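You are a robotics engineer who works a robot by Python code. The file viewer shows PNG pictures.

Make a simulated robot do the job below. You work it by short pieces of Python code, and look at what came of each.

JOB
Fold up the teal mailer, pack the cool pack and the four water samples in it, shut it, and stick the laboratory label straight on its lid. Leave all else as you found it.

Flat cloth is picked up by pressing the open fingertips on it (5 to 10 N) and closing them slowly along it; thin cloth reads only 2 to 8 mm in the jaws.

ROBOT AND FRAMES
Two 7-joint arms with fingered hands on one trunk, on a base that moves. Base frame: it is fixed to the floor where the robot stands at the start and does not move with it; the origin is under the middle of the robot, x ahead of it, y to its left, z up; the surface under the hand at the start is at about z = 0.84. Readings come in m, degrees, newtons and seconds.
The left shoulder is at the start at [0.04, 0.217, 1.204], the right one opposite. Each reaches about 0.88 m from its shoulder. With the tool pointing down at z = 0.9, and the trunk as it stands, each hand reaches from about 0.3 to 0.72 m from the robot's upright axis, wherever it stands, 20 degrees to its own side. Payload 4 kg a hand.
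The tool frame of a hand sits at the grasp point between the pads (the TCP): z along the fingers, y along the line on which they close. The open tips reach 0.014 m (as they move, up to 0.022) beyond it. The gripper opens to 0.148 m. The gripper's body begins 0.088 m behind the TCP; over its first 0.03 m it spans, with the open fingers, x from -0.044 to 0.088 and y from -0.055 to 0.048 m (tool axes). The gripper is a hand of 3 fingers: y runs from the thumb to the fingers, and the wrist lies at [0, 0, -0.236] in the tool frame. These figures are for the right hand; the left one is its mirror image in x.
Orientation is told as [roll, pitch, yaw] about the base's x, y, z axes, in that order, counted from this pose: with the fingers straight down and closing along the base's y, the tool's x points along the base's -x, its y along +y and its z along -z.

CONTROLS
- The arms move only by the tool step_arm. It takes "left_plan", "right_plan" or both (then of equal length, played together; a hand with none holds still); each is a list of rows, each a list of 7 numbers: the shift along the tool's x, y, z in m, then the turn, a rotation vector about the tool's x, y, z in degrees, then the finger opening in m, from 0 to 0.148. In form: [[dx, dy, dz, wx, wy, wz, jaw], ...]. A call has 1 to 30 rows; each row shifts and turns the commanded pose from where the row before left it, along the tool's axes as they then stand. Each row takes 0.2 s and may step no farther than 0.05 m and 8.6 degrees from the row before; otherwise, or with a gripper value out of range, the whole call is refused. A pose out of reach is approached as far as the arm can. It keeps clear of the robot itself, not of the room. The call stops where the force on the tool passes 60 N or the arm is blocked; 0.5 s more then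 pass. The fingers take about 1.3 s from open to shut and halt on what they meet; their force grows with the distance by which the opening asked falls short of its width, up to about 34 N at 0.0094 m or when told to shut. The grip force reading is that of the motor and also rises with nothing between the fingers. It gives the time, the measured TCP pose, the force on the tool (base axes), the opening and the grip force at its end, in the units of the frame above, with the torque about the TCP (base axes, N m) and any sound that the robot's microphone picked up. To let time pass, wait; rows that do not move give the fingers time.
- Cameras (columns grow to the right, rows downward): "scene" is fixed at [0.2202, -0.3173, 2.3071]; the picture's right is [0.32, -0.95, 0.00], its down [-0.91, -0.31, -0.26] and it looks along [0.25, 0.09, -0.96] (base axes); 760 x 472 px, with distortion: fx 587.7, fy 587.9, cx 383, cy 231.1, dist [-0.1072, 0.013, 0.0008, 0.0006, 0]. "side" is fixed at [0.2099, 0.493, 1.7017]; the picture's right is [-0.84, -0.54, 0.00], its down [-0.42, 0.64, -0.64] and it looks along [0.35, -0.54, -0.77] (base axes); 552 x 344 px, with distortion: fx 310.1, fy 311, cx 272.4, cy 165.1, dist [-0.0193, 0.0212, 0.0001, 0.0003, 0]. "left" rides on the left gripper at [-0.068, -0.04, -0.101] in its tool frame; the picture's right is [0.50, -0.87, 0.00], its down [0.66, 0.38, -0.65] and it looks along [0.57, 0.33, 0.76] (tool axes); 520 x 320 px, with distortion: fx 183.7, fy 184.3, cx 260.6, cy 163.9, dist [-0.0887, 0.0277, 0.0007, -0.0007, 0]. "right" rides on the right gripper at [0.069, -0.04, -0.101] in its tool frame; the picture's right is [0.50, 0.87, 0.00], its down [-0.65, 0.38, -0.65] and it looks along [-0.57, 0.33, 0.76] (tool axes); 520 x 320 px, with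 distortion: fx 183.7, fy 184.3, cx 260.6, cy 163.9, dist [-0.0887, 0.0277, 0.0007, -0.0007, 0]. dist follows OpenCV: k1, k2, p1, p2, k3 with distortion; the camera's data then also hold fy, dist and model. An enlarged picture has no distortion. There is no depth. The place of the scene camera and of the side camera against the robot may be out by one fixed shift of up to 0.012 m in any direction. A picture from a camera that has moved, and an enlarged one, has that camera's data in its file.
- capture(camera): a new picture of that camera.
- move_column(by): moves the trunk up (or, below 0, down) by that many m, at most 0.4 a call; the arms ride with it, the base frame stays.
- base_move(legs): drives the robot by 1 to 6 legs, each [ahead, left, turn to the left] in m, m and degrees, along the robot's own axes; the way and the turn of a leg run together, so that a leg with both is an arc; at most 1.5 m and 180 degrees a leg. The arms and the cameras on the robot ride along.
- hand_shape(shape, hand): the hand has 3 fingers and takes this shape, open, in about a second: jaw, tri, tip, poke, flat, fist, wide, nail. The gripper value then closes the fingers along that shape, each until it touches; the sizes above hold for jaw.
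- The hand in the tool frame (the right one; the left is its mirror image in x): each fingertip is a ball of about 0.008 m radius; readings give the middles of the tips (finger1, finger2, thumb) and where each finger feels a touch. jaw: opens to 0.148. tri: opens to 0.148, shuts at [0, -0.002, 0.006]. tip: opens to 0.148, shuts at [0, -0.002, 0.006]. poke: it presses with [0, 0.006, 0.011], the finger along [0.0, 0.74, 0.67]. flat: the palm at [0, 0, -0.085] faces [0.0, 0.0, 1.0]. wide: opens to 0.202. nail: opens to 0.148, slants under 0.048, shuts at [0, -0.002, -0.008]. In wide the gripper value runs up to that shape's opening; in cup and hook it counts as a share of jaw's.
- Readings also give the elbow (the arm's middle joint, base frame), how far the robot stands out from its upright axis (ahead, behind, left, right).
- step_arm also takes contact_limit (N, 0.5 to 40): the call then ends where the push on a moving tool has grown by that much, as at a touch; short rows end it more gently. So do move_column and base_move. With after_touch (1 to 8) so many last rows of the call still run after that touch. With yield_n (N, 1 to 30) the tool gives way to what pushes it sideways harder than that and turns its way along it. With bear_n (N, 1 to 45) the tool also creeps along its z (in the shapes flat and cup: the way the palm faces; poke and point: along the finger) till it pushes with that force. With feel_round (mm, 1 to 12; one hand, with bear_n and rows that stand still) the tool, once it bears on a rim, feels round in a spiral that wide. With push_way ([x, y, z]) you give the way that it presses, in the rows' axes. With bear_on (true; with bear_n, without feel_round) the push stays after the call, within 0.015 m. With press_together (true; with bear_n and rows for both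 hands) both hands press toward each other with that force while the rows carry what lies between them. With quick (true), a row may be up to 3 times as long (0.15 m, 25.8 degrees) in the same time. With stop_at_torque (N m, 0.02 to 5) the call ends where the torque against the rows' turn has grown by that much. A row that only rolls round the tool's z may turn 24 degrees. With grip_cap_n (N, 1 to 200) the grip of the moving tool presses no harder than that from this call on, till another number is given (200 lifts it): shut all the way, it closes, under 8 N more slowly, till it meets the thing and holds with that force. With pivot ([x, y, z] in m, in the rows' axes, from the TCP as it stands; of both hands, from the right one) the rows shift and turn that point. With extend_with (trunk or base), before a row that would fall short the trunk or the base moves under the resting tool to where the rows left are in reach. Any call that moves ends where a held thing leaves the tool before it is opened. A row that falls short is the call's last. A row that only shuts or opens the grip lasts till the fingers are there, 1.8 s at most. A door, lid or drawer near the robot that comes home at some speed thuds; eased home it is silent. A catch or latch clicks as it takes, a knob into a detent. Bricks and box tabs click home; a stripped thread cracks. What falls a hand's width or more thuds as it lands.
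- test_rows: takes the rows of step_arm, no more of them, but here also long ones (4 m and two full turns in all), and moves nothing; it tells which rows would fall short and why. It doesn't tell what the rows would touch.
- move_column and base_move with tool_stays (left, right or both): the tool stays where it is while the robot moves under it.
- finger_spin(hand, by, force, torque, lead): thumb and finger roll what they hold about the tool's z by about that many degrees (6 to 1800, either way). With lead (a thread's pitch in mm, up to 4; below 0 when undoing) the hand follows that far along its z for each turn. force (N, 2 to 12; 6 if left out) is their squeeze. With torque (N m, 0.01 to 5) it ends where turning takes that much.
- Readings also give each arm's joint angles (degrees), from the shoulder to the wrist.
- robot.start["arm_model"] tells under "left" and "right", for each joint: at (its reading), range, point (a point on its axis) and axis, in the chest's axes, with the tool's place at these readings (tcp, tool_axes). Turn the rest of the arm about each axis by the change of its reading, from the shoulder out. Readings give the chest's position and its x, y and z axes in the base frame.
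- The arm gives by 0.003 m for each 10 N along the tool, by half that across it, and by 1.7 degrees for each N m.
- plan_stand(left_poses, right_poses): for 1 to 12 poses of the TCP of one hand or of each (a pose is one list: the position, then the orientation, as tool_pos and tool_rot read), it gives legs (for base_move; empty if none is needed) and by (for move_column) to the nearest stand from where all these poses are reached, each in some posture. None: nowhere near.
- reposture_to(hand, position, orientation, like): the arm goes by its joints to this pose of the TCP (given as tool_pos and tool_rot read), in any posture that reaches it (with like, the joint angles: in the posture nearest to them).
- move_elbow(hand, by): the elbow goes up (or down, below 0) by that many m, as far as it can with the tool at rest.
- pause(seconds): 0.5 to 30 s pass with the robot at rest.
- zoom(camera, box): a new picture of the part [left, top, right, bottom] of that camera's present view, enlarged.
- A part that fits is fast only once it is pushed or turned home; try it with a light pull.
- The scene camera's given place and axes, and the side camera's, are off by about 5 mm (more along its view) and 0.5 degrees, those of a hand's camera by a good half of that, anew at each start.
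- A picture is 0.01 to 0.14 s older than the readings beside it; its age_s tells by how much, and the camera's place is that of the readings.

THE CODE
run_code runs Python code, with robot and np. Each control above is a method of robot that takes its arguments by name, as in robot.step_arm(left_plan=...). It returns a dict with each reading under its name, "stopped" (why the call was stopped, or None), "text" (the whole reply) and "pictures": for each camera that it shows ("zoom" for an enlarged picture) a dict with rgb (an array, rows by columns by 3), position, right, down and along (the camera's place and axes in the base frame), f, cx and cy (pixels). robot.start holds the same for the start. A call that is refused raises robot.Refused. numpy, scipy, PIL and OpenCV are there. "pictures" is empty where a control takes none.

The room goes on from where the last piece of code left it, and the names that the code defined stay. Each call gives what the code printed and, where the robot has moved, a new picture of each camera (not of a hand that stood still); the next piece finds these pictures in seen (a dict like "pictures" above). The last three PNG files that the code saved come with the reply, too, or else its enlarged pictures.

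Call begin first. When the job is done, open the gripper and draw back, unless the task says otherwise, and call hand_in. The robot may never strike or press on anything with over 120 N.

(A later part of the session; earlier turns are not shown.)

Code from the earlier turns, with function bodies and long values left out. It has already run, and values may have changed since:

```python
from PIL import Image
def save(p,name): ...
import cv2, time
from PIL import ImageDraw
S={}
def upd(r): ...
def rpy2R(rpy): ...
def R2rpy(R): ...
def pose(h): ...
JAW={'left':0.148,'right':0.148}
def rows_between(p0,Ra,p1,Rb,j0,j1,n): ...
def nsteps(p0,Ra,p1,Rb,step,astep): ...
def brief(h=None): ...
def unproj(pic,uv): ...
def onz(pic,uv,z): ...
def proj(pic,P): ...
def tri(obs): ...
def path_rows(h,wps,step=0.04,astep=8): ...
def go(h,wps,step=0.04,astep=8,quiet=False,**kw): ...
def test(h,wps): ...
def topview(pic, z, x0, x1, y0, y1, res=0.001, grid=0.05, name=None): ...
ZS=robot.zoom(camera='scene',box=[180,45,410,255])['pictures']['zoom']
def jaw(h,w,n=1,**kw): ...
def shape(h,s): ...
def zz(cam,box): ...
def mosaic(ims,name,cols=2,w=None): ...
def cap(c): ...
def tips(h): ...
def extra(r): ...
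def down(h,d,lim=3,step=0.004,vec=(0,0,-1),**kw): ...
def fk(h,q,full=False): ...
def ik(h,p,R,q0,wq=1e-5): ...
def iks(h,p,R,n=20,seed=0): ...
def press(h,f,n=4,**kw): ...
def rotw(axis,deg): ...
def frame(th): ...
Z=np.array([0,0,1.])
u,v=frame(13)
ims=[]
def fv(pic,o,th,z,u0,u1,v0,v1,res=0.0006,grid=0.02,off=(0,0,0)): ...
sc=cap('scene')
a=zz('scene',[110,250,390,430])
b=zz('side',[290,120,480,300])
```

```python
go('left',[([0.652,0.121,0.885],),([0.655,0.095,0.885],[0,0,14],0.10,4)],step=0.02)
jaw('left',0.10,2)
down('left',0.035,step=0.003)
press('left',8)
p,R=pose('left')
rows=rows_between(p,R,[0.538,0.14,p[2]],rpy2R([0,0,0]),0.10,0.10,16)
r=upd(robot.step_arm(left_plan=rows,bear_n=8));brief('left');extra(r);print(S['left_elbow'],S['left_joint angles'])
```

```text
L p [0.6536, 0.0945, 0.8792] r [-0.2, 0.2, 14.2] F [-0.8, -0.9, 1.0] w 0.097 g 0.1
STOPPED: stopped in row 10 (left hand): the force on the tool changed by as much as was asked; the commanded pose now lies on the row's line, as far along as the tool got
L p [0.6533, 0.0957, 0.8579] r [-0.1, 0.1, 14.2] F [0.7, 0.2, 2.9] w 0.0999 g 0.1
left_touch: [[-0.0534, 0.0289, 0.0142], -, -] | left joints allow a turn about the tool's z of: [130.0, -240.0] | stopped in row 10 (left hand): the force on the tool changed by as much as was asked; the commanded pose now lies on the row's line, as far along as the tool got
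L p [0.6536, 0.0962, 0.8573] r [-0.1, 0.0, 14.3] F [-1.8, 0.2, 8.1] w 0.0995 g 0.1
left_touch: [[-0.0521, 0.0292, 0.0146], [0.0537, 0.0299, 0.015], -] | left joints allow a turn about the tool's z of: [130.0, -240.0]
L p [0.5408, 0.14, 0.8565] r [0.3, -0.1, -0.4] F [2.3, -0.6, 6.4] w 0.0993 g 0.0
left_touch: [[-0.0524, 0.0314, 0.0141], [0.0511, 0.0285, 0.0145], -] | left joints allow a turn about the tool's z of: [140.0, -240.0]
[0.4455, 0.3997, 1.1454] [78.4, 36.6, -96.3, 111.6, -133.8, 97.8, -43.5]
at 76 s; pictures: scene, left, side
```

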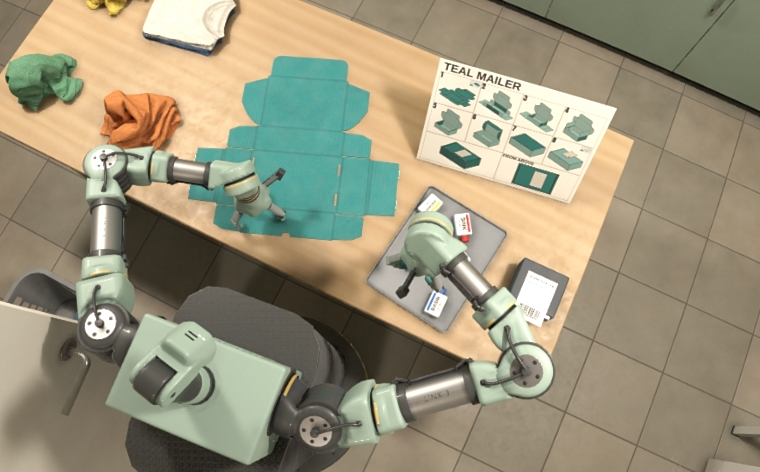

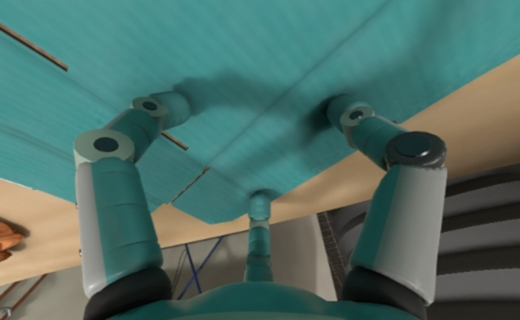

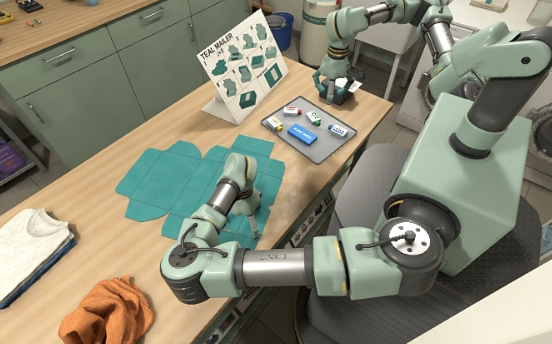

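```python
go('left',[([0.541,0.14,0.90],),([0.66,0.095,0.90],[0,0,14])],step=0.03)
r=shape('left','wide'); JAW['left']=0.20; jaw('left',0.20,2); print(S['left_fingertips'])
down('left',0.07,step=0.004)
press('left',6)
p,R=pose('left')
rows=rows_between(p,R,p+[-0.03,0.01,0],rpy2R([0,0,11]),0.20,0.20,6)
r=upd(robot.step_arm(left_plan=rows,bear_n=6));brief('left');extra(r);print(S['left_elbow'],S['left_joint angles'])
```

```text
L p [0.6573, 0.0968, 0.8971] r [-0.2, 0.5, 14.0] F [0.2, 0.6, -0.3] w 0.101 g 0.0
[[-0.095, 0.0542, -0.0107], [0.0937, 0.054, -0.011], [-0.0007, -0.1073, -0.0137]]
STOPPED: stopped in row 18 (left hand): the force on the tool changed by as much as was asked; the commanded pose now lies on the row's line, as far along as the tool got
L p [0.658, 0.0958, 0.8387] r [0.2, 0.2, 14.2] F [1.2, 1.0, 3.3] w 0.1994 g 0.0
left_touch: [[-0.0941, 0.0544, -0.0051], [0.0936, 0.0554, -0.0037], -] | left joints allow a turn about the tool's z of: [130.0, -240.0] | stopped in row 18 (left hand): the force on the tool changed by as much as was asked; the commanded pose now lies on the row's line, as far along as the tool got
L p [0.6582, 0.0959, 0.8373] r [0.2, 0.3, 14.1] F [1.5, -0.2, 4.5] w 0.2002 g 0.1
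left_touch: [[-0.096, 0.0542, -0.0064], [0.0947, 0.0549, -0.0056], -] | left joints allow a turn about the tool's z of: [130.0, -240.0]
L p [0.6301, 0.1056, 0.8383] r [0.2, 0.0, 10.9] F [1.7, -1.0, 6.6] w 0.1998 g 0.1
left_touch: [[-0.0942, 0.0539, -0.0049], [0.0937, 0.0545, -0.0052], -] | left joints allow a turn about the tool's z of: [130.0, -240.0]
[0.4736, 0.3358, 1.1357] [77.8, 25.3, -95.2, 86.5, -129.2, 94.4, -44.6]
at 87 s; pictures: scene, left, side
```

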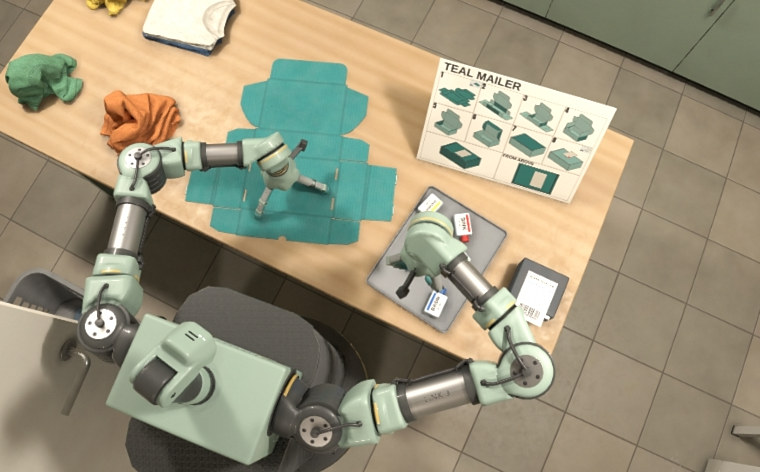

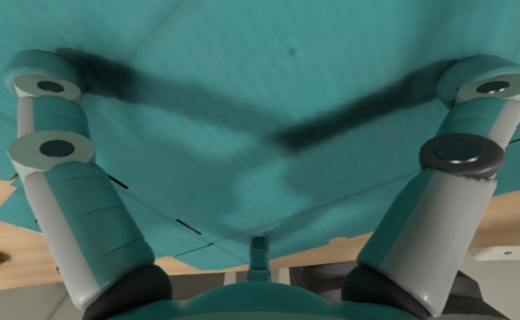

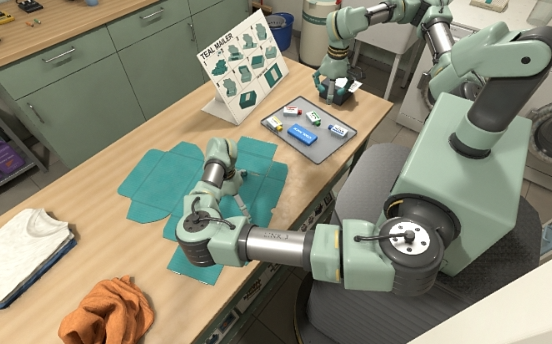

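```python
def blank_view(o,th,name='a.png',z=0.843,res=0.0008):
    pic=zz('scene',[165,40,425,290]); I=fv(pic,o,th,z,-0.18,0.40,-0.31,0.31,res=res,off=SOFF); I.save(name); return I
SOFF=np.array([0.0,0.011,0])
a=blank_view((0.65,0.10),13.2)
press('left',18,n=6)
p,R=pose('left')
rows=rows_between(p,R,p+[-0.03,0.01,0],rpy2R([0,0,8]),0.20,0.20,6)
r=upd(robot.step_arm(left_plan=rows,bear_n=18));brief('left');extra(r)
r=robot.pause(seconds=1);print(r['left_contact_force'])
b=blank_view((0.65,0.10),13.2); mosaic([a,b],'a.png')
```

```text
L p [0.6295, 0.1054, 0.838] r [0.4, -0.1, 11.1] F [-0.5, 0.7, 19.6] w 0.201 g 0.1
left_touch: [[-0.0949, 0.0544, -0.0059], [0.0948, 0.054, -0.0061], [-0.0003, -0.1091, -0.0068]] | left joints allow a turn about the tool's z of: [130.0, -240.0]
L p [0.6014, 0.1128, 0.8375] r [-0.1, -0.5, 7.7] F [5.6, -3.2, 18.4] w 0.2004 g 0.0
left_touch: [[-0.0948, 0.0546, -0.0056], [0.0966, 0.0566, -0.0086], [0.0004, -0.1075, -0.006]] | left joints allow a turn about the tool's z of: [140.0, -240.0]
[4.1, -2.5, 18.6]
at 91 s; pictures: scene, left, side, a.png
```

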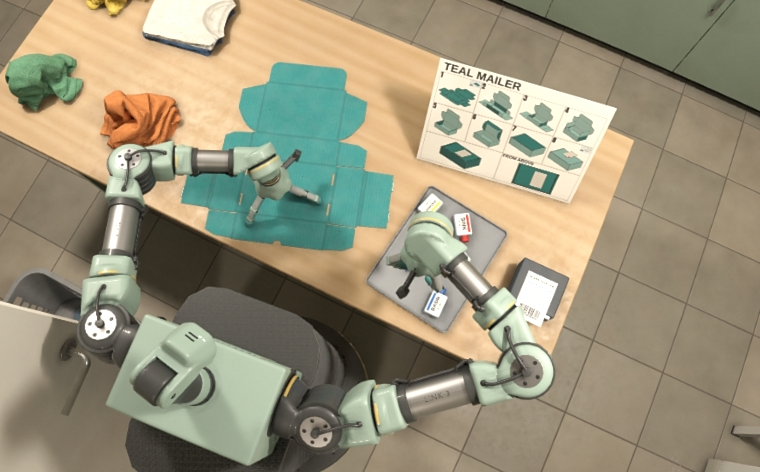

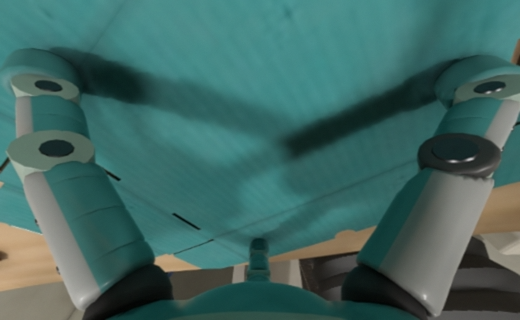

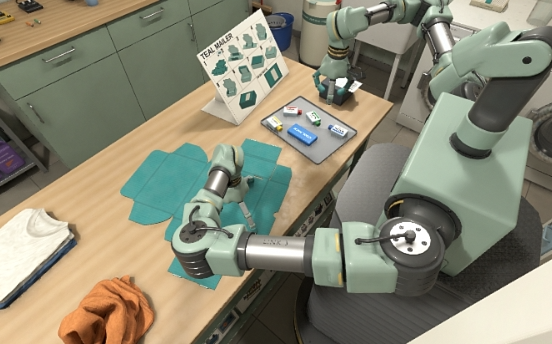

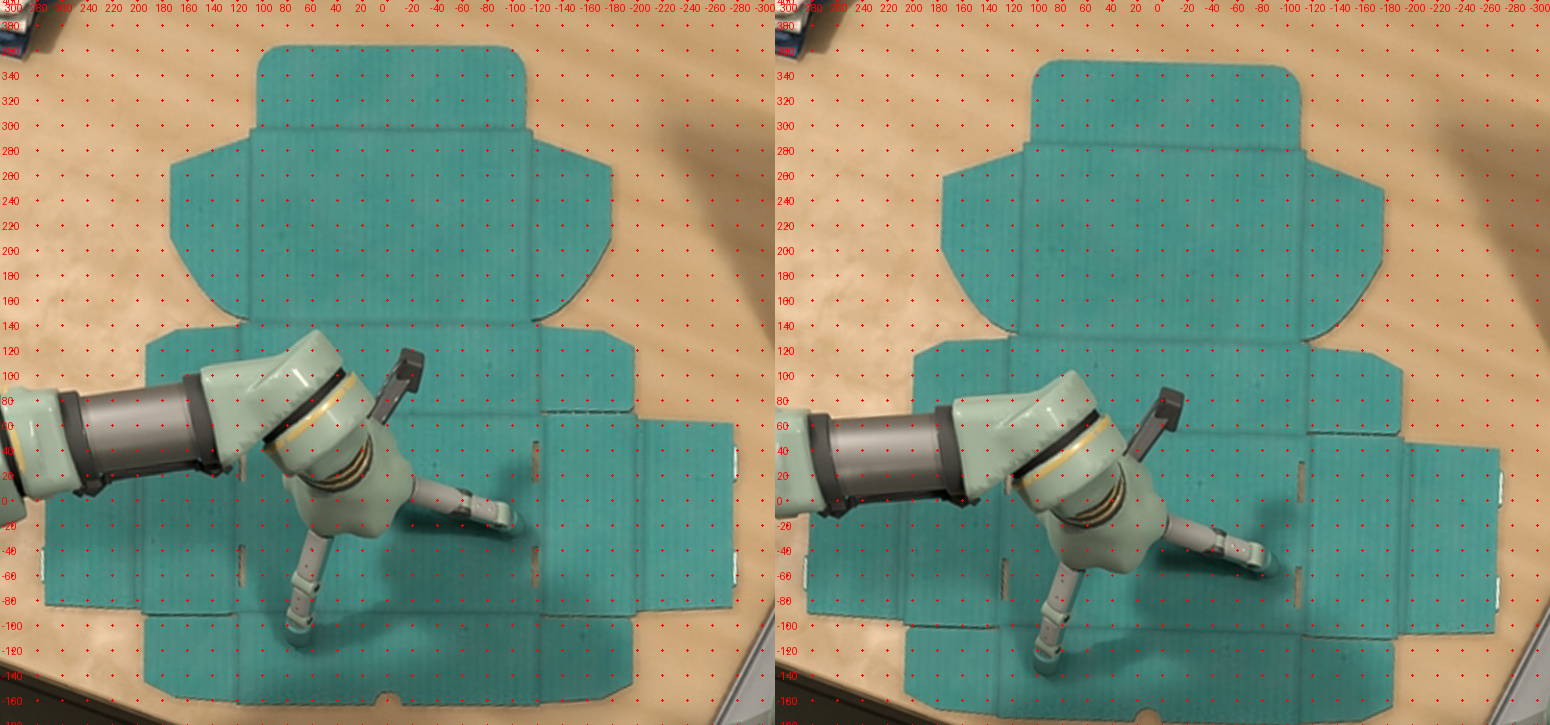

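```python
from scipy.optimize import minimize
from scipy.ndimage import map_coordinates, gaussian_filter
half=[(-152.5,12),(-152.5,120.5),(-148,170),(-135,195.5),(-83,195.5),(-78,200),(-73.5,275),(73.5,275),(78,200),(83,195.5),(135,195.5),(147,170),(151,121),(155,115),(160,130),(172,146),(195,163),(220,176.5),(278,176.5),(300,113),(307,108),(358,108),(370,100),(374,88)]
OUT=np.array(half+[(a,-b) for a,b in half[::-1]])/1000
def outline_samples(poly,ds=0.004):
    Pn=[];N=[]
    for a,b in zip(poly,np.roll(poly,-1,0)):
        L=np.linalg.norm(b-a);t=(b-a)/L
        for s in np.arange(ds/2,L,ds): Pn.append(a+t*s);N.append([-t[1],t[0]])
    return np.array(Pn),np.array(N)
OS,ON=outline_samples(OUT)
def fit_blank(g,pic=None,sel=None):
    if pic is None: pic=zz('scene',[150,40,425,300])
    im=np.asarray(pic['rgb']).astype(float)
    t=np.clip(((im[...,1]-im[...,0])/(im[...,1]+im[...,0]+1)-0.08)/0.15,-1,1)
    os_,on_=(OS,ON) if sel is None else (OS[sel],ON[sel])
    x=np.array(g,float)
    for sig,d in((8,0.008),(3,0.003),(1,0.0015)):
        ts=gaussian_filter(t,sig)
        def f(x):
            uu,vv=frame(x[2]*100);o=np.array([x[0],x[1],0.843])-SOFF
            def s(Q):
                uv=proj(pic,o+Q[:,:1]*uu+Q[:,1:]*vv);return map_coordinates(ts,[uv[:,1],uv[:,0]],order=1,mode='nearest')
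            return -(s(os_-on_*d)-s(os_+on_*d)).mean()
        x0=np.array([x[0],x[1],x[2]/100])
        res=minimize(f,x0,method='Nelder-Mead',options=dict(initial_simplex=x0+np.vstack([np.zeros(3),np.eye(3)*[d,d,d*3]]),xatol=1e-4,fatol=1e-4))
        x=res.x*[1,1,100]
    return x.round(4),round(-res.fun,2)
B,sc_=fit_blank((0.624,0.101,11.5));print(B,sc_)
def drag(B,target,gain=1.0,F=18,uoff=0.06):
    uu,vv=frame(B[2]);c=np.array([B[0],B[1],0])+uoff*uu
    p,R=pose('left')
    go('left',[([p[0],p[1],0.86],),([c[0],c[1],0.86],[0,0,B[2]]),([c[0],c[1],0.845],)],step=0.03,quiet=True)
    go('left',[([c[0],c[1],0.83],)],step=0.003,contact_limit=3,quiet=True)
    upd(robot.step_arm(left_plan=[[0,0,0,0,0,0,JAW['left']]]*4,bear_n=F))
    u2,_=frame(target[2]);c2=np.array([target[0],target[1],0])+uoff*u2
    p,R=pose('left');p1=p+(c2-c)*gain;R1=rpy2R([0,0,B[2]+(target[2]-B[2])*gain])
    rows=rows_between(p,R,p1,R1,JAW['left'],JAW['left'],max(3,nsteps(p,R,p1,R1,0.01,2)))
    r=upd(robot.step_arm(left_plan=rows,bear_n=F));brief('left')
    g=np.array(B)+(np.array(target)-B)*gain*0.55
    B,s=fit_blank(g);print(B,s,S['left_elbow']);return B
B=drag(B,(0.535,0.14,0))
blank_view(B[:2],B[2])
```

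```text
[ 0.6247  0.1019 11.5162] 0.94
STOPPED: stopped in row 3 (left hand): the force on the tool changed by as much as was asked; the commanded pose now lies on the row's line, as far along as the tool got
L p [0.6006, 0.1424, 0.8364] r [0.1, -0.1, 0.0] F [6.7, -1.7, 19.2] w 0.2004 g 0.1
[0.5505 0.1356 1.4512] 0.85 [0.4554, 0.3757, 1.1412]
at 98 s; pictures: scene, left, side, a.png
```

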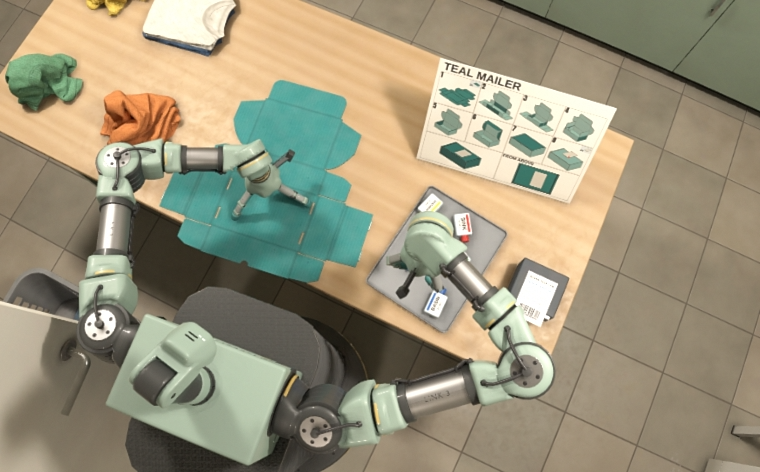

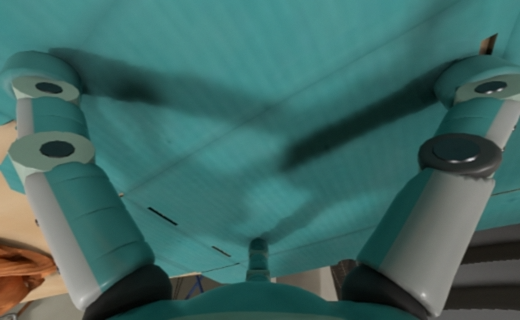

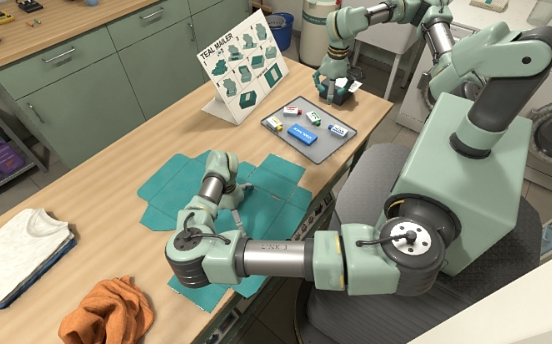

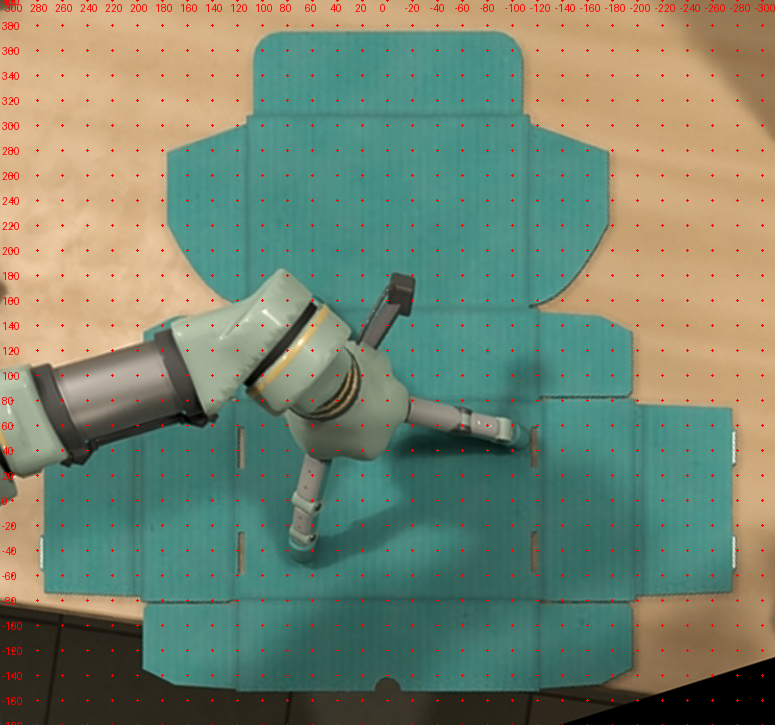

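```python
p,R=pose('left')
rows=rows_between(p,R,p+[-0.022,0.003,0],rpy2R([0,0,-1.5]),0.2,0.2,4)
upd(robot.step_arm(left_plan=rows,bear_n=18));brief('left')
p,R=pose('left')
go('left',[(p+[0,0,0.06],)])
B,s=fit_blank((0.533,0.138,0.3));print(B,s)
def bp(a,b,c=0.0):
    uu,vv=frame(B[2]);return np.array([B[0],B[1],0.843])+a*uu+b*vv+c*Z
def bR(yaw,lean=0,az=0):
    # hand with given yaw in box frame, top leaning by 'lean' toward azimuth az (box frame)
    d,_=frame(B[2]+az)
    return rotw(np.cross(Z,d),lean)@rpy2R([0,0,B[2]+yaw])
shape('left','jaw');jaw('left',0.0,2)
shape('right','poke');print(JAW,S['right_fingertips'])
go('left',[(bp(0.035,0.03,0.04),bR(60,15,60))])
down('left',0.04,step=0.003);press('left',12,bear_on=True)
print(S['left_elbow'])
```

```text
L p [0.5782, 0.1445, 0.8355] r [0.1, -0.5, -1.7] F [6.2, -1.4, 19.0] w 0.2014 g 0.1
L p [0.5734, 0.1476, 0.8878] r [-0.4, -0.2, -1.6] F [-0.1, -0.2, 0.3] w 0.1974 g 0.0
[0.5371 0.1381 0.8362] 0.84
{'left': 0.0, 'right': 0.0001} [[0.0159, 0.0079, -0.0308], [-0.0148, 0.0078, -0.0297], [0.0005, 0.0043, 0.0042]]
L p [0.5712, 0.1695, 0.8828] r [0.1, 15.0, 60.7] F [0.4, -0.4, 0.4] w 0.0002 g 33.7
STOPPED: stopped in row 11 (left hand): the force on the tool changed by as much as was asked; the commanded pose now lies on the row's line, as far along as the tool got
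L p [0.5711, 0.1674, 0.8592] r [0.2, 14.9, 60.6] F [-0.6, 0.1, 0.8] w 0.0002 g 34.1
left joints allow a turn about the tool's z of: [170.0, -200.0] | stopped in row 11 (left hand): the force on the tool changed by as much as was asked; the commanded pose now lies on the row's line, as far along as the tool got
L p [0.5711, 0.1675, 0.8586] r [-0.1, 14.9, 60.6] F [-0.5, 3.9, 11.8] w 0.0002 g 33.6
left joints allow a turn about the tool's z of: [170.0, -200.0]
[0.4144, 0.4308, 1.1182]
at 115 s; pictures: scene, right, left, side, 122_zoom.png
```

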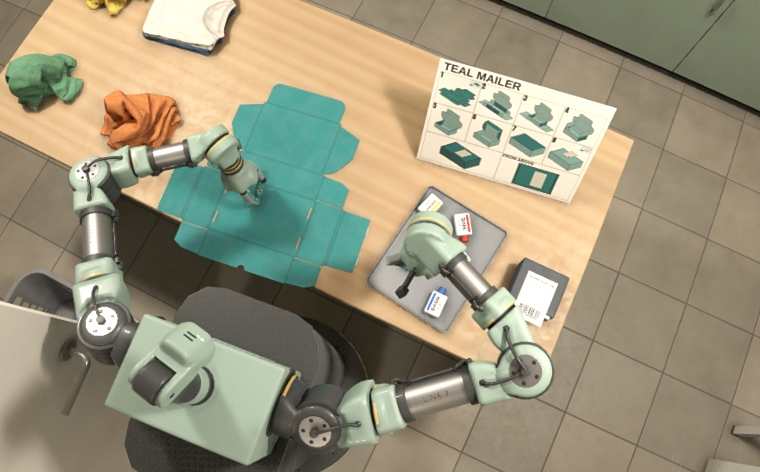

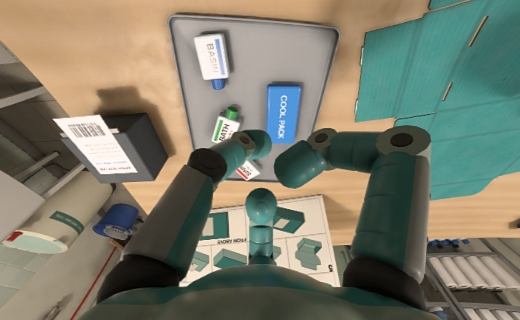

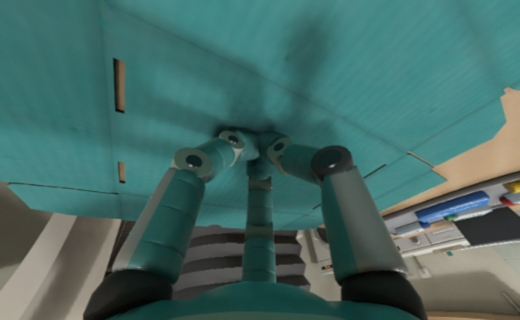

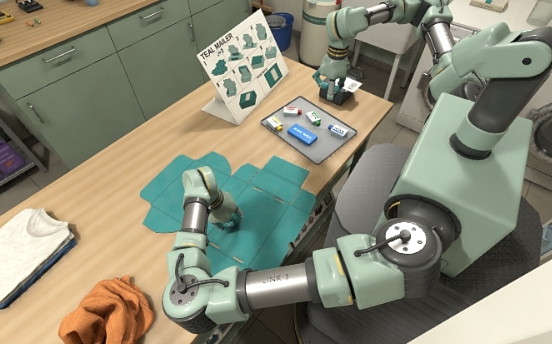

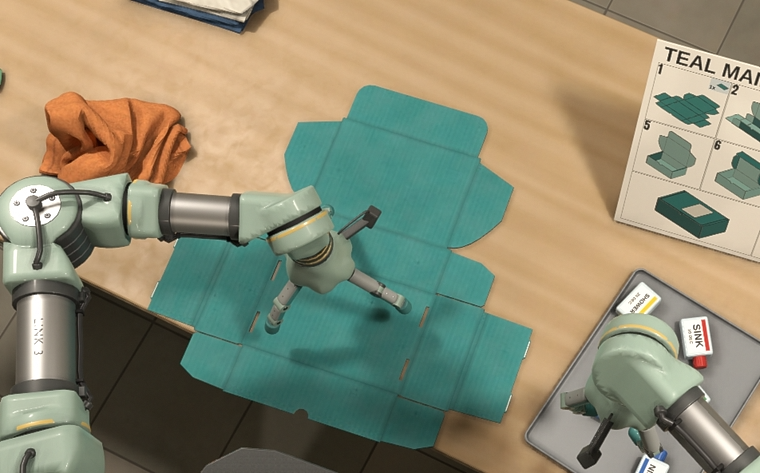

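```python
def hold(h,p,R,w,F=12,up=0.025):
    p0,R0_=pose(h)
    go(h,[(p0+[0,0,0.02],)],quiet=True)
    go(h,[(p+[0,0,up+0.015],R,w,3)],quiet=True); jaw(h,w,2)
    go(h,[(p+[0,0,-0.005],)],step=0.004,contact_limit=3,quiet=True)
    press(h,F,bear_on=True)
hold('left',bp(0.02,0.03),bR(60,12,30),0.05)
TH=np.array([0,0.004,0.0045])
Rr=bR(-90,10,-90)
def tp(T,R,t=TH): return (np.array(T)-R@t,R)
w=[([0.45,-0.1,0.98],bR(-70)),tp(bp(-0.168,-0.04,0.06),Rr),tp(bp(-0.168,-0.04,-0.012),Rr)]
test('right',w)
```

```text
STOPPED: stopped in row 8 (left hand): the force on the tool changed by as much as was asked; the commanded pose now lies on the row's line, as far along as the tool got
L p [0.5568, 0.1683, 0.8612] r [5.6, 10.1, 61.9] F [1.3, 1.9, 13.6] w 0.0499 g 0.1
left_touch: [[-0.0307, 0.0131, 0.015], -, [-0.0046, -0.0331, 0.0139]] | left joints allow a turn about the tool's z of: [170.0, -200.0]
every row is in reach
right fingertips at the last pose, as now bent (base frame): [[0.375, 0.105, 0.869], [0.376, 0.073, 0.864], [0.366, 0.095, 0.828]]
at 121 s; pictures: scene, left, side
```

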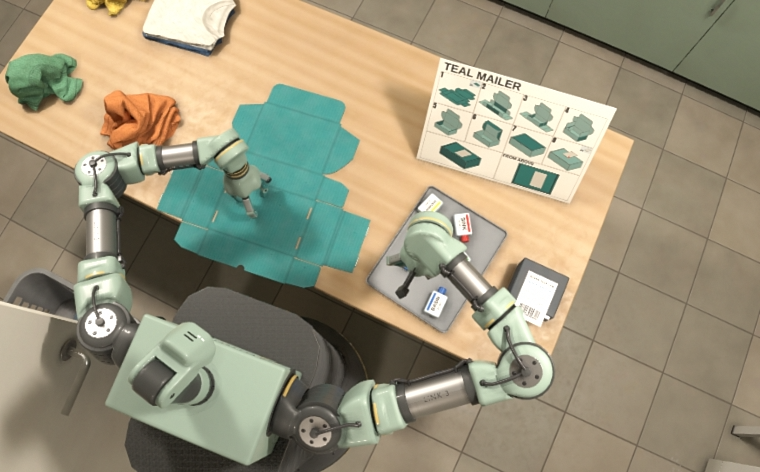

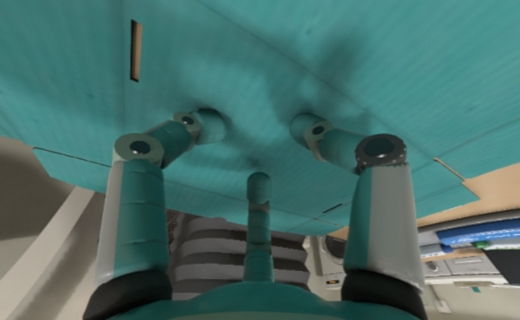

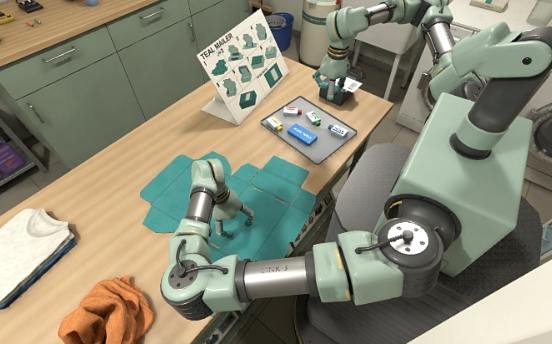

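```python
r=upd(robot.base_move(legs=[[-0.04,0,0]],tool_stays='left'));brief();extra(r);print(S['robot x, y, heading'],S['left_elbow'])
press('left',12,bear_on=True)
go('right',w[:2]);r=go('right',w[2:],step=0.01,contact_limit=3);extra(r);print(tips('right'))
a=zz('right',[130,60,390,220]); save(a,'a.png')
```

```text
L p [0.557, 0.1681, 0.8613] r [5.9, 9.9, 61.8] F [-1.1, 1.4, 14.4] w 0.0496 g 0.0
R p [0.4635, -0.2991, 1.0505] r [0.1, 0.0, -39.9] F [-0.1, -1.4, 0.3] w 0.0001 g 0.0
left_touch: [[-0.0297, 0.0131, 0.0156], -, [-0.0049, -0.0338, 0.0142]]
[0.0616, -0.0115, -0.2] [0.4046, 0.3978, 1.1364]
L p [0.5583, 0.1681, 0.8621] r [6.0, 9.8, 61.8] F [-1.3, 1.2, 14.0] w 0.049 g 0.0
left_touch: [[-0.0304, 0.0121, 0.0143], -, [-0.0047, -0.0361, 0.0155]] | left joints allow a turn about the tool's z of: [170.0, -200.0]
R p [0.3665, 0.0956, 0.9099] r [0.0, 10.0, -88.9] F [0.1, -0.2, -0.1] w 0.0001 g 0.0
R p [0.3645, 0.0953, 0.8333] r [-0.1, 10.0, -89.4] F [0.2, 0.1, 0.9] w 0.0001 g 0.1
left_touch: [[-0.0306, 0.0126, 0.0154], -, [-0.0053, -0.0356, 0.0154]] | right joints allow a turn about the tool's z of: [30.0, -310.0]
[[0.3734 0.1061 0.8665]
 [0.3741 0.0736 0.8618]
 [0.3646 0.0965 0.8273]]
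at 132 s; pictures: scene, right, left, side, a.png
```

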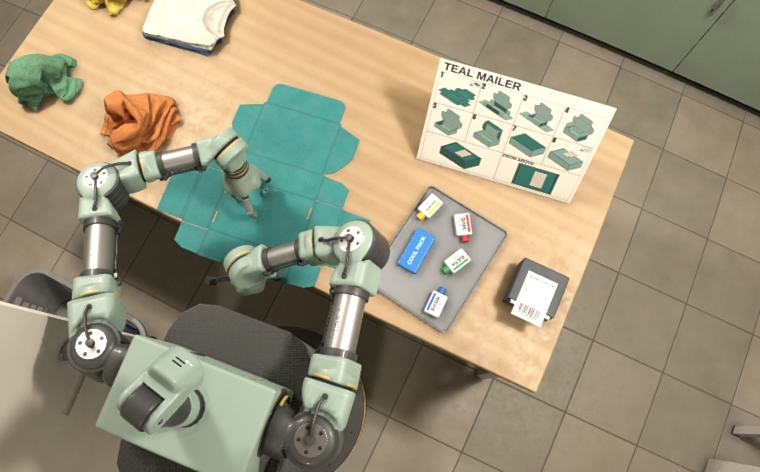

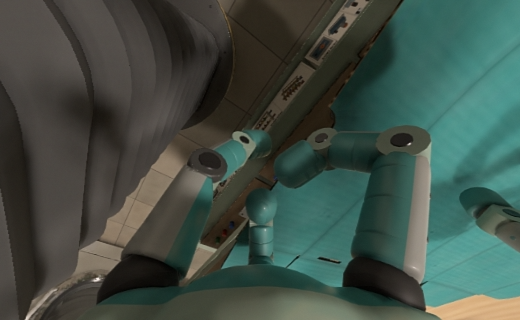

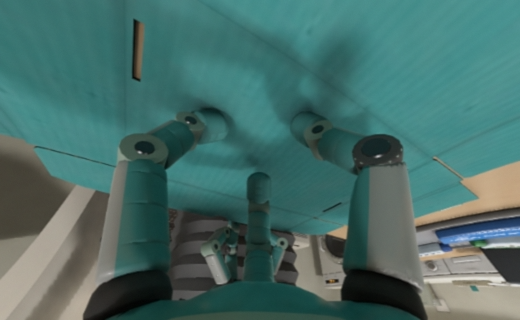

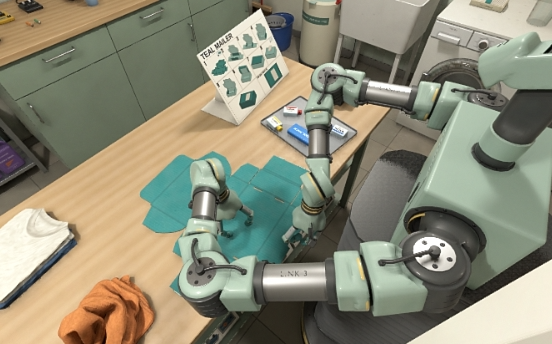

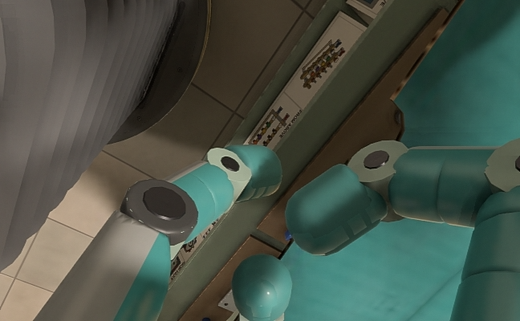

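```python
def fw(a,s,n=0.011,v=-0.04):
    a=np.radians(a);return bp(-0.0795-s*np.cos(a)-n*np.sin(a),v,s*np.sin(a)-n*np.cos(a))
def meanF(h,t=1.5):
    r=upd(robot.pause(seconds=t));return np.array(r[h+'_contact_force'])
print('zero',meanF('right'))
w=[tp(fw(a,s),Rr) for a,s in[(-5,0.069),(0,0.068),(10,0.066),(20,0.064)]]
r=go('right',w,step=0.006,contact_limit=6);extra(r);print(meanF('right'));a=cap('left')
w=[tp(fw(a,s),Rr) for a,s in[(30,0.062),(45,0.060)]]
r=go('right',w,step=0.006,contact_limit=6);extra(r);print(meanF('right'));b=zz('side',[200,170,330,290]);mosaic([a,b],'a.png')
```

```text
zero [-0.3 -0.1 -0.6]
R p [0.3905, 0.0941, 0.8571] r [-0.1, 10.0, -89.4] F [-2.9, 0.2, -2.9] w 0.0001 g 0.0
left_touch: [[-0.0303, 0.0121, 0.0153], -, [-0.0052, -0.0363, 0.0143]] | right_touch: [-, -, [0.0005, -0.0055, -0.0038]] | right joints allow a turn about the tool's z of: [40.0, -310.0]
[-2.8 -1.2 -2.8]
R p [0.4031, 0.0962, 0.8811] r [0.1, 10.0, -88.8] F [-4.6, -2.1, -2.2] w 0.0001 g 0.0
left_touch: [[-0.0318, 0.0121, 0.0142], -, -] | right_touch: [-, -, [0.0008, -0.0039, -0.005]] | right joints allow a turn about the tool's z of: [40.0, -310.0]
[-3.3 -0.5 -3. ]
at 141 s; pictures: scene, right, left, side, a.png
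```

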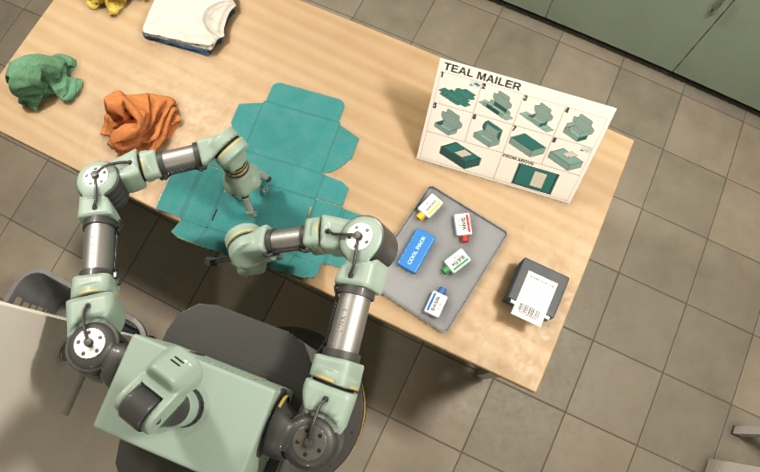

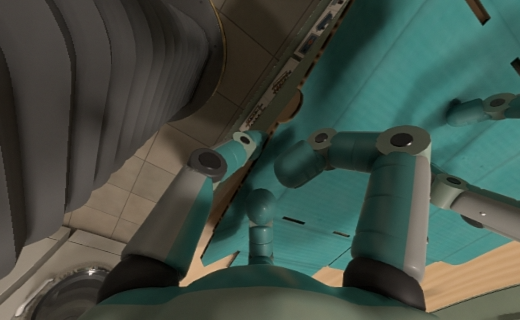

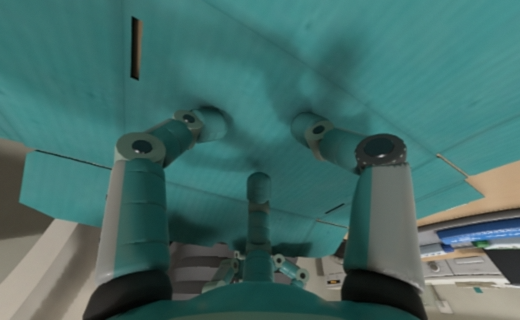

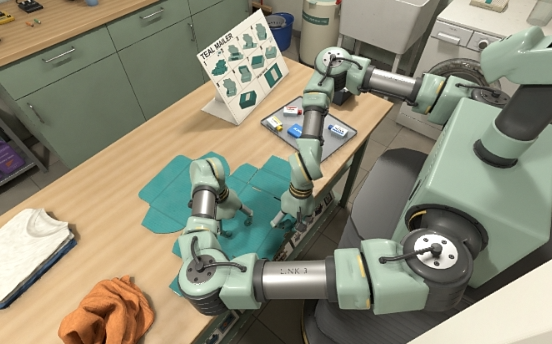

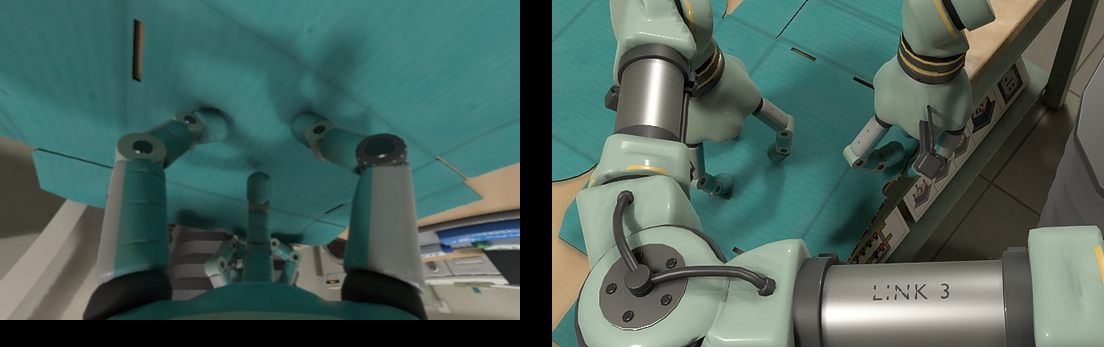

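```python
press('left',25,bear_on=True)
w=[tp(fw(a,s,v=v_),Rr) for a,s,v_ in[(60,0.059,-0.035),(75,0.058,-0.03),(90,0.058,-0.03)]]
r=go('right',w,step=0.006,contact_limit=6);extra(r);print(meanF('right'),tips('right')[2]);a=cap('left')
for an in (80,70,60,50):
    r=go('right',[tp(fw(an,0.058,v=-0.03),Rr)],step=0.006,quiet=True);print(an,meanF('right',1),S.get('right_touch'),'right_touch' in r)
b=zz('side',[200,170,330,290]);mosaic([a,b],'a.png')
```

```text
L p [0.5595, 0.1701, 0.8609] r [5.5, 9.5, 61.6] F [3.0, 3.3, 24.8] w 0.0499 g 0.0
left_touch: [[-0.0306, 0.0131, 0.0141], -, [-0.0052, -0.0342, 0.0139]] | right_touch: [-, -, [0.0006, -0.0003, -0.0027]] | left joints allow a turn about the tool's z of: [170.0, -200.0]
R p [0.443, 0.1054, 0.9072] r [-0.1, 9.9, -89.2] F [-3.8, -2.0, -1.5] w 0.0001 g 0.0
left_touch: [[-0.0306, 0.0121, 0.0148], -, [-0.0053, -0.0349, 0.0146]] | right_touch: [-, -, [-0.0007, 0.0074, 0.0041]] | right joints allow a turn about the tool's z of: [90.0, -310.0]
[-1.8 -1.6 -1.4] [0.4444 0.1056 0.9006]
80 [-1.5 -0.5  0. ] [None, None, [0.0004, 0.0047, 0.0041]] True
70 [-0.8  0.  -0.7] [None, None, [0.0002, 0.006, 0.003]] True
60 [0.2 0.1 0.3] [None, None, [0.0002, 0.006, 0.003]] False
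50 [ 0.4 -0.2  0.1] [None, None, [0.0002, 0.006, 0.003]] False
at 154 s; pictures: scene, right, side, a.png
```

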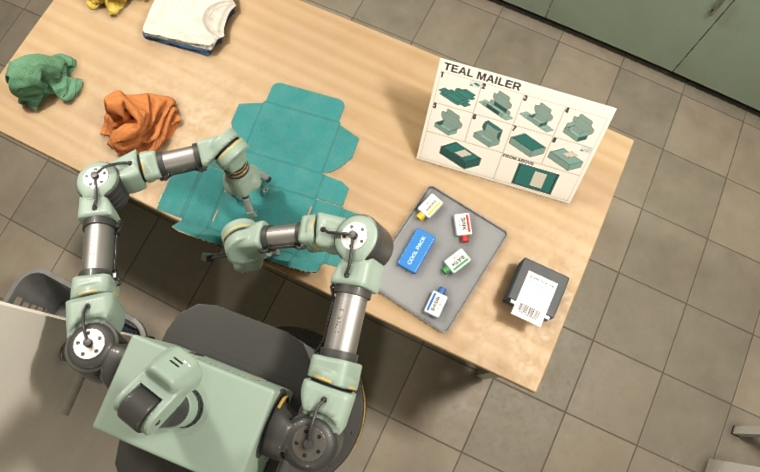

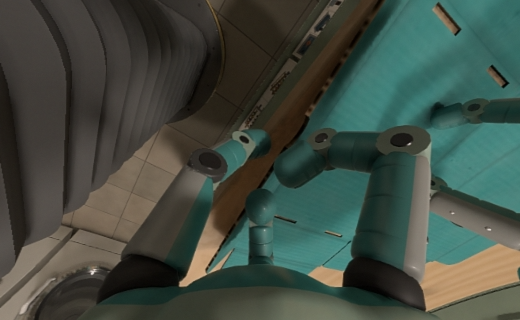

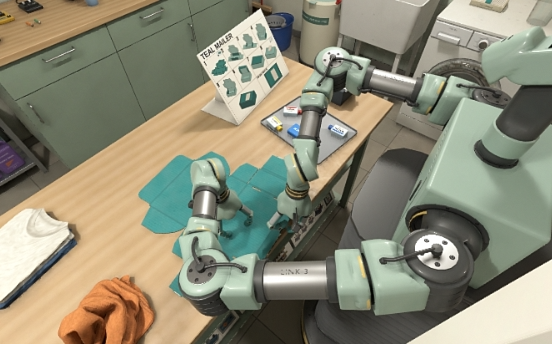

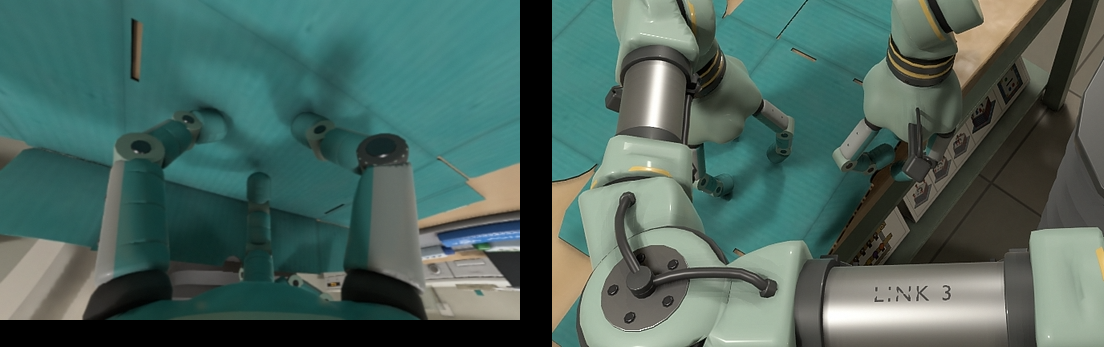

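```python
def Th(p,axis,deg):
    R=rotw(axis,deg);T=np.eye(4);T[:3,:3]=R;p=np.array([p[0],p[1],-1.0])/1000;T[:3,3]=p-R@p;return T
A=dict(F=0,Bk=0,FL=0,FR=0,BL=0,BR=0,L=0,R=0,L1=0,R1=0,L2=0,R2=0,Lid=0,T=0,DL=0,DR=0)
def mir(P): return [(a,-b) for a,b in P]
def miu(P): return [(-a,b) for a,b in P]
EAR=[(82,120.5),(82,192),(85,195.5),(134,195.5),(146.5,170),(150,120.5)]
DUST=[(154.5,113),(156,122),(162,134),(172,146),(195,163),(220,176.5),(278,176.5),(300,113)]
POLY=dict(base=[(-79.5,-124),(79.5,-124),(79.5,124),(-79.5,124)],
 F=[(-79.5,-120.5),(-152.5,-120.5),(-152.5,-11),(-143,0),(-152.5,11),(-152.5,120.5),(-79.5,120.5)],
 Bk=[(79.5,-120.5),(152,-120.5),(152,120.5),(79.5,120.5)],
 BL=EAR,BR=mir(EAR),FL=miu(EAR),FR=miu(mir(EAR)),
 L=[(-80,124),(-80,198),(80,198),(80,124)],L1=[(-76,198),(-76,204.5),(76,204.5),(76,198)],
 L2=[(-76,204.5),(-73.5,275),(-57,275),(-55,279),(-28,279),(-26,275),(26,275),(28,279),(55,279),(57,275),(73.5,275),(76,204.5)],
 Lid=[(152,-113),(307,-113),(307,113),(152,113)],
 T=[(307,108),(358,108),(370,100),(374,88),(374,-88),(370,-100),(358,-108),(307,-108)],DL=DUST,DR=mir(DUST))
for k in('','1','2'): POLY['R'+k]=mir(POLY['L'+k])
def box_T(Bp=None,A_=None,Tb=None):
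    Bp=B if Bp is None else Bp; a=dict(A); a.update(A_ or {})
    T0=np.eye(4);T0[:3,:3]=rotw(Z,Bp[2]);T0[:3,3]=[Bp[0],Bp[1],0.843]
    if Tb is not None: T0=T0@Tb
    U=(1,0,0);V=(0,1,0)
    T={'base':T0}
    T['F']=T0@Th((-79.5,0),V,a['F']);T['Bk']=T0@Th((79.5,0),V,-a['Bk'])
    for s,k in((1,'L'),(-1,'R')):
        T['F'+k]=T['F']@Th((0,s*120.5),U,s*a['F'+k]);T['B'+k]=T['Bk']@Th((0,s*120.5),U,s*a['B'+k])
        T[k]=T0@Th((0,s*124),U,s*a[k]);T[k+'1']=T[k]@Th((0,s*198),U,s*a[k+'1']);T[k+'2']=T[k+'1']@Th((0,s*204.5),U,s*a[k+'2'])
    T['Lid']=T['Bk']@Th((152,0),V,-a['Lid']);T['T']=T['Lid']@Th((307,0),V,-a['T'])
    T['DL']=T['Lid']@Th((0,113),U,a['DL']);T['DR']=T['Lid']@Th((0,-113),U,-a['DR'])
    return T
def pt(k,a,b,c=0,T=None):
    T=T or box_T(); return (T[k]@np.array([a/1000,b/1000,c/1000,1]))[:3]
COFF={'scene':SOFF,'side':np.zeros(3),'left':np.zeros(3),'right':np.zeros(3)}
def camname(pic):
    if np.allclose(pic['position'],robot.start['pictures']['scene']['position'],atol=1e-3):return 'scene'
    if np.allclose(pic['position'],robot.start['pictures']['side']['position'],atol=1e-3):return 'side'
    return 'left'
def overlay(pic,T=None,keys=None,scale=1,col=(255,0,255)):
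    T=T or box_T();I=Image.fromarray(np.asarray(pic['rgb']).astype(np.uint8))
    if scale!=1: I=I.resize((int(I.width*scale),int(I.height*scale)),Image.BICUBIC)
    d=ImageDraw.Draw(I);off=COFF[camname(pic)]
    for k in keys or POLY:
        Pk=np.array([pt(k,a,b,0,T) for a,b in POLY[k]])-off
        for p0,p1 in zip(Pk,np.roll(Pk,-1,0)):
            Q=p0+(p1-p0)*np.linspace(0,1,max(2,int(np.linalg.norm(p1-p0)/0.004)))[:,None]
            dz=(Q-pic['position'])@pic['along'];Q=Q[dz>0.5*np.linalg.norm(Q-pic['position'],axis=1)]
            if len(Q):
                for x,y in (proj(pic,Q)+0.5)*scale-0.5: d.rectangle([x-0.5,y-0.5,x+0.5,y+0.5],fill=col)
    return I
A['F']=63
a=zz('scene',[150,130,390,300]);b=zz('side',[140,140,330,315])
mosaic([overlay(a),overlay(b),overlay(cap('left'),scale=1.4),overlay(cap('right'),scale=1.4)],'a.png')
```

```text
at 154 s; pictures: a.png
```

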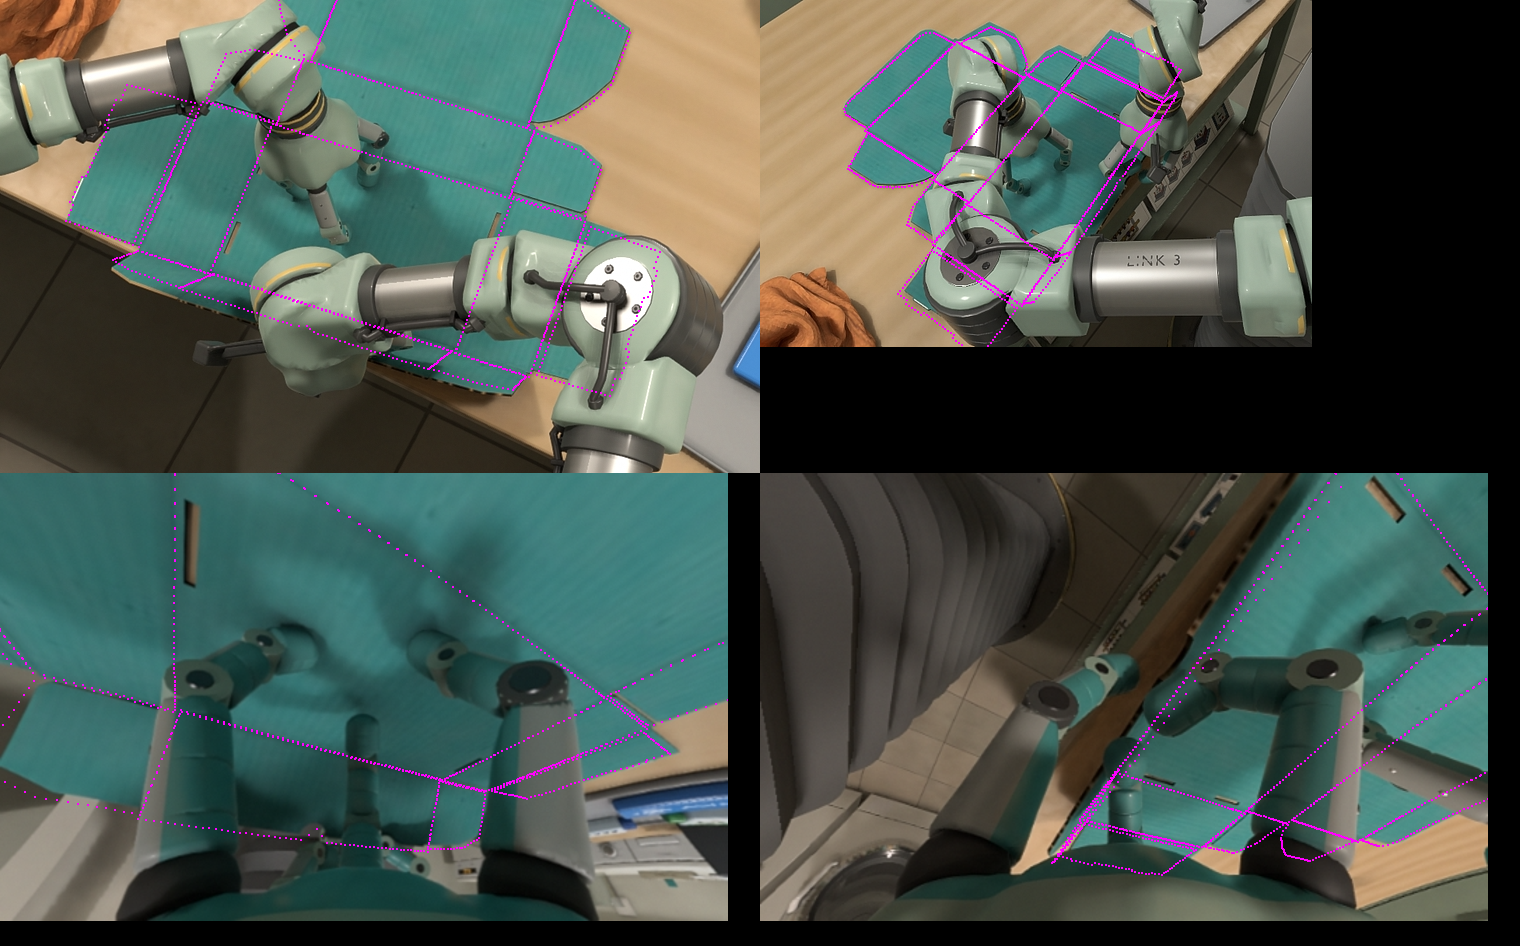

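```python
_upd0=upd
def upd(r):
    S['left_touch']=None;S['right_touch']=None
    return _upd0(r)
w=[tp(fw(a,s,v=v_),Rr) for a,s,v_ in[(50,0.058,-0.055),(70,0.058,-0.055),(90,0.058,-0.055),(105,0.058,-0.055),(119,0.058,-0.055)]]
r=go('right',w,step=0.008,contact_limit=8);extra(r);print(meanF('right'),tips('right')[2])
def tob(p):
    uu,vv=frame(B[2]);d=np.array(p)-[B[0],B[1],0.843];return (np.stack([d@uu,d@vv,d@Z],-1)*1000).round(1)
def touches(h):
    p,R=pose(h);return [None if t is None else tob(p+R@np.array(t)).tolist() for t in (S.get(h+'_touch') or [])]
print(touches('right'))
w=[tp(fw(a,s,v=v_),Rr) for a,s,v_ in[(100,0.058,-0.055),(80,0.058,-0.055),(70,0.06,-0.055)]]
go('right',w,step=0.008)
go('right',[(bp(-0.13,-0.10,0.12),),(bp(-0.10,-0.26,0.14),bR(-60))])
def views(name='a.png',sb=[150,100,390,300],db=[130,120,330,315],hands=('left','right'),keys=None,T=None):
    global V
    V={'scene':zz('scene',sb),'side':zz('side',db)}
    for h in hands: V[h]=cap(h)
    mosaic([overlay(V[k],T,keys,scale={'scene':1,'side':1.37}.get(k,1.46)) for k in V],name)
A['F']=88;views()
```

```text
R p [0.4721, 0.0798, 0.9045] r [-0.6, 10.0, -89.2] F [-4.7, -0.3, 0.6] w 0.0001 g 0.1
left_touch: [[-0.0309, 0.0122, 0.0148], -, [-0.005, -0.0363, 0.0145]] | right_touch: [-, -, [-0.0006, 0.0048, 0.0085]] | right joints allow a turn about the tool's z of: [100.0, -300.0]
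[-2.6 -0.1 -1.3] [0.473  0.0805 0.8987]
[None, None, [-59.3, -56.5, 53.2]]
R p [0.4237, 0.0803, 0.8984] r [0.1, 10.1, -89.1] F [0.2, -0.6, -0.2] w 0.0001 g 0.1
R p [0.4419, -0.1234, 0.984] r [0.0, 0.1, -59.2] F [-0.8, -0.4, 0.1] w 0.0001 g 0.1
at 165 s; pictures: scene, right, side, a.png
```

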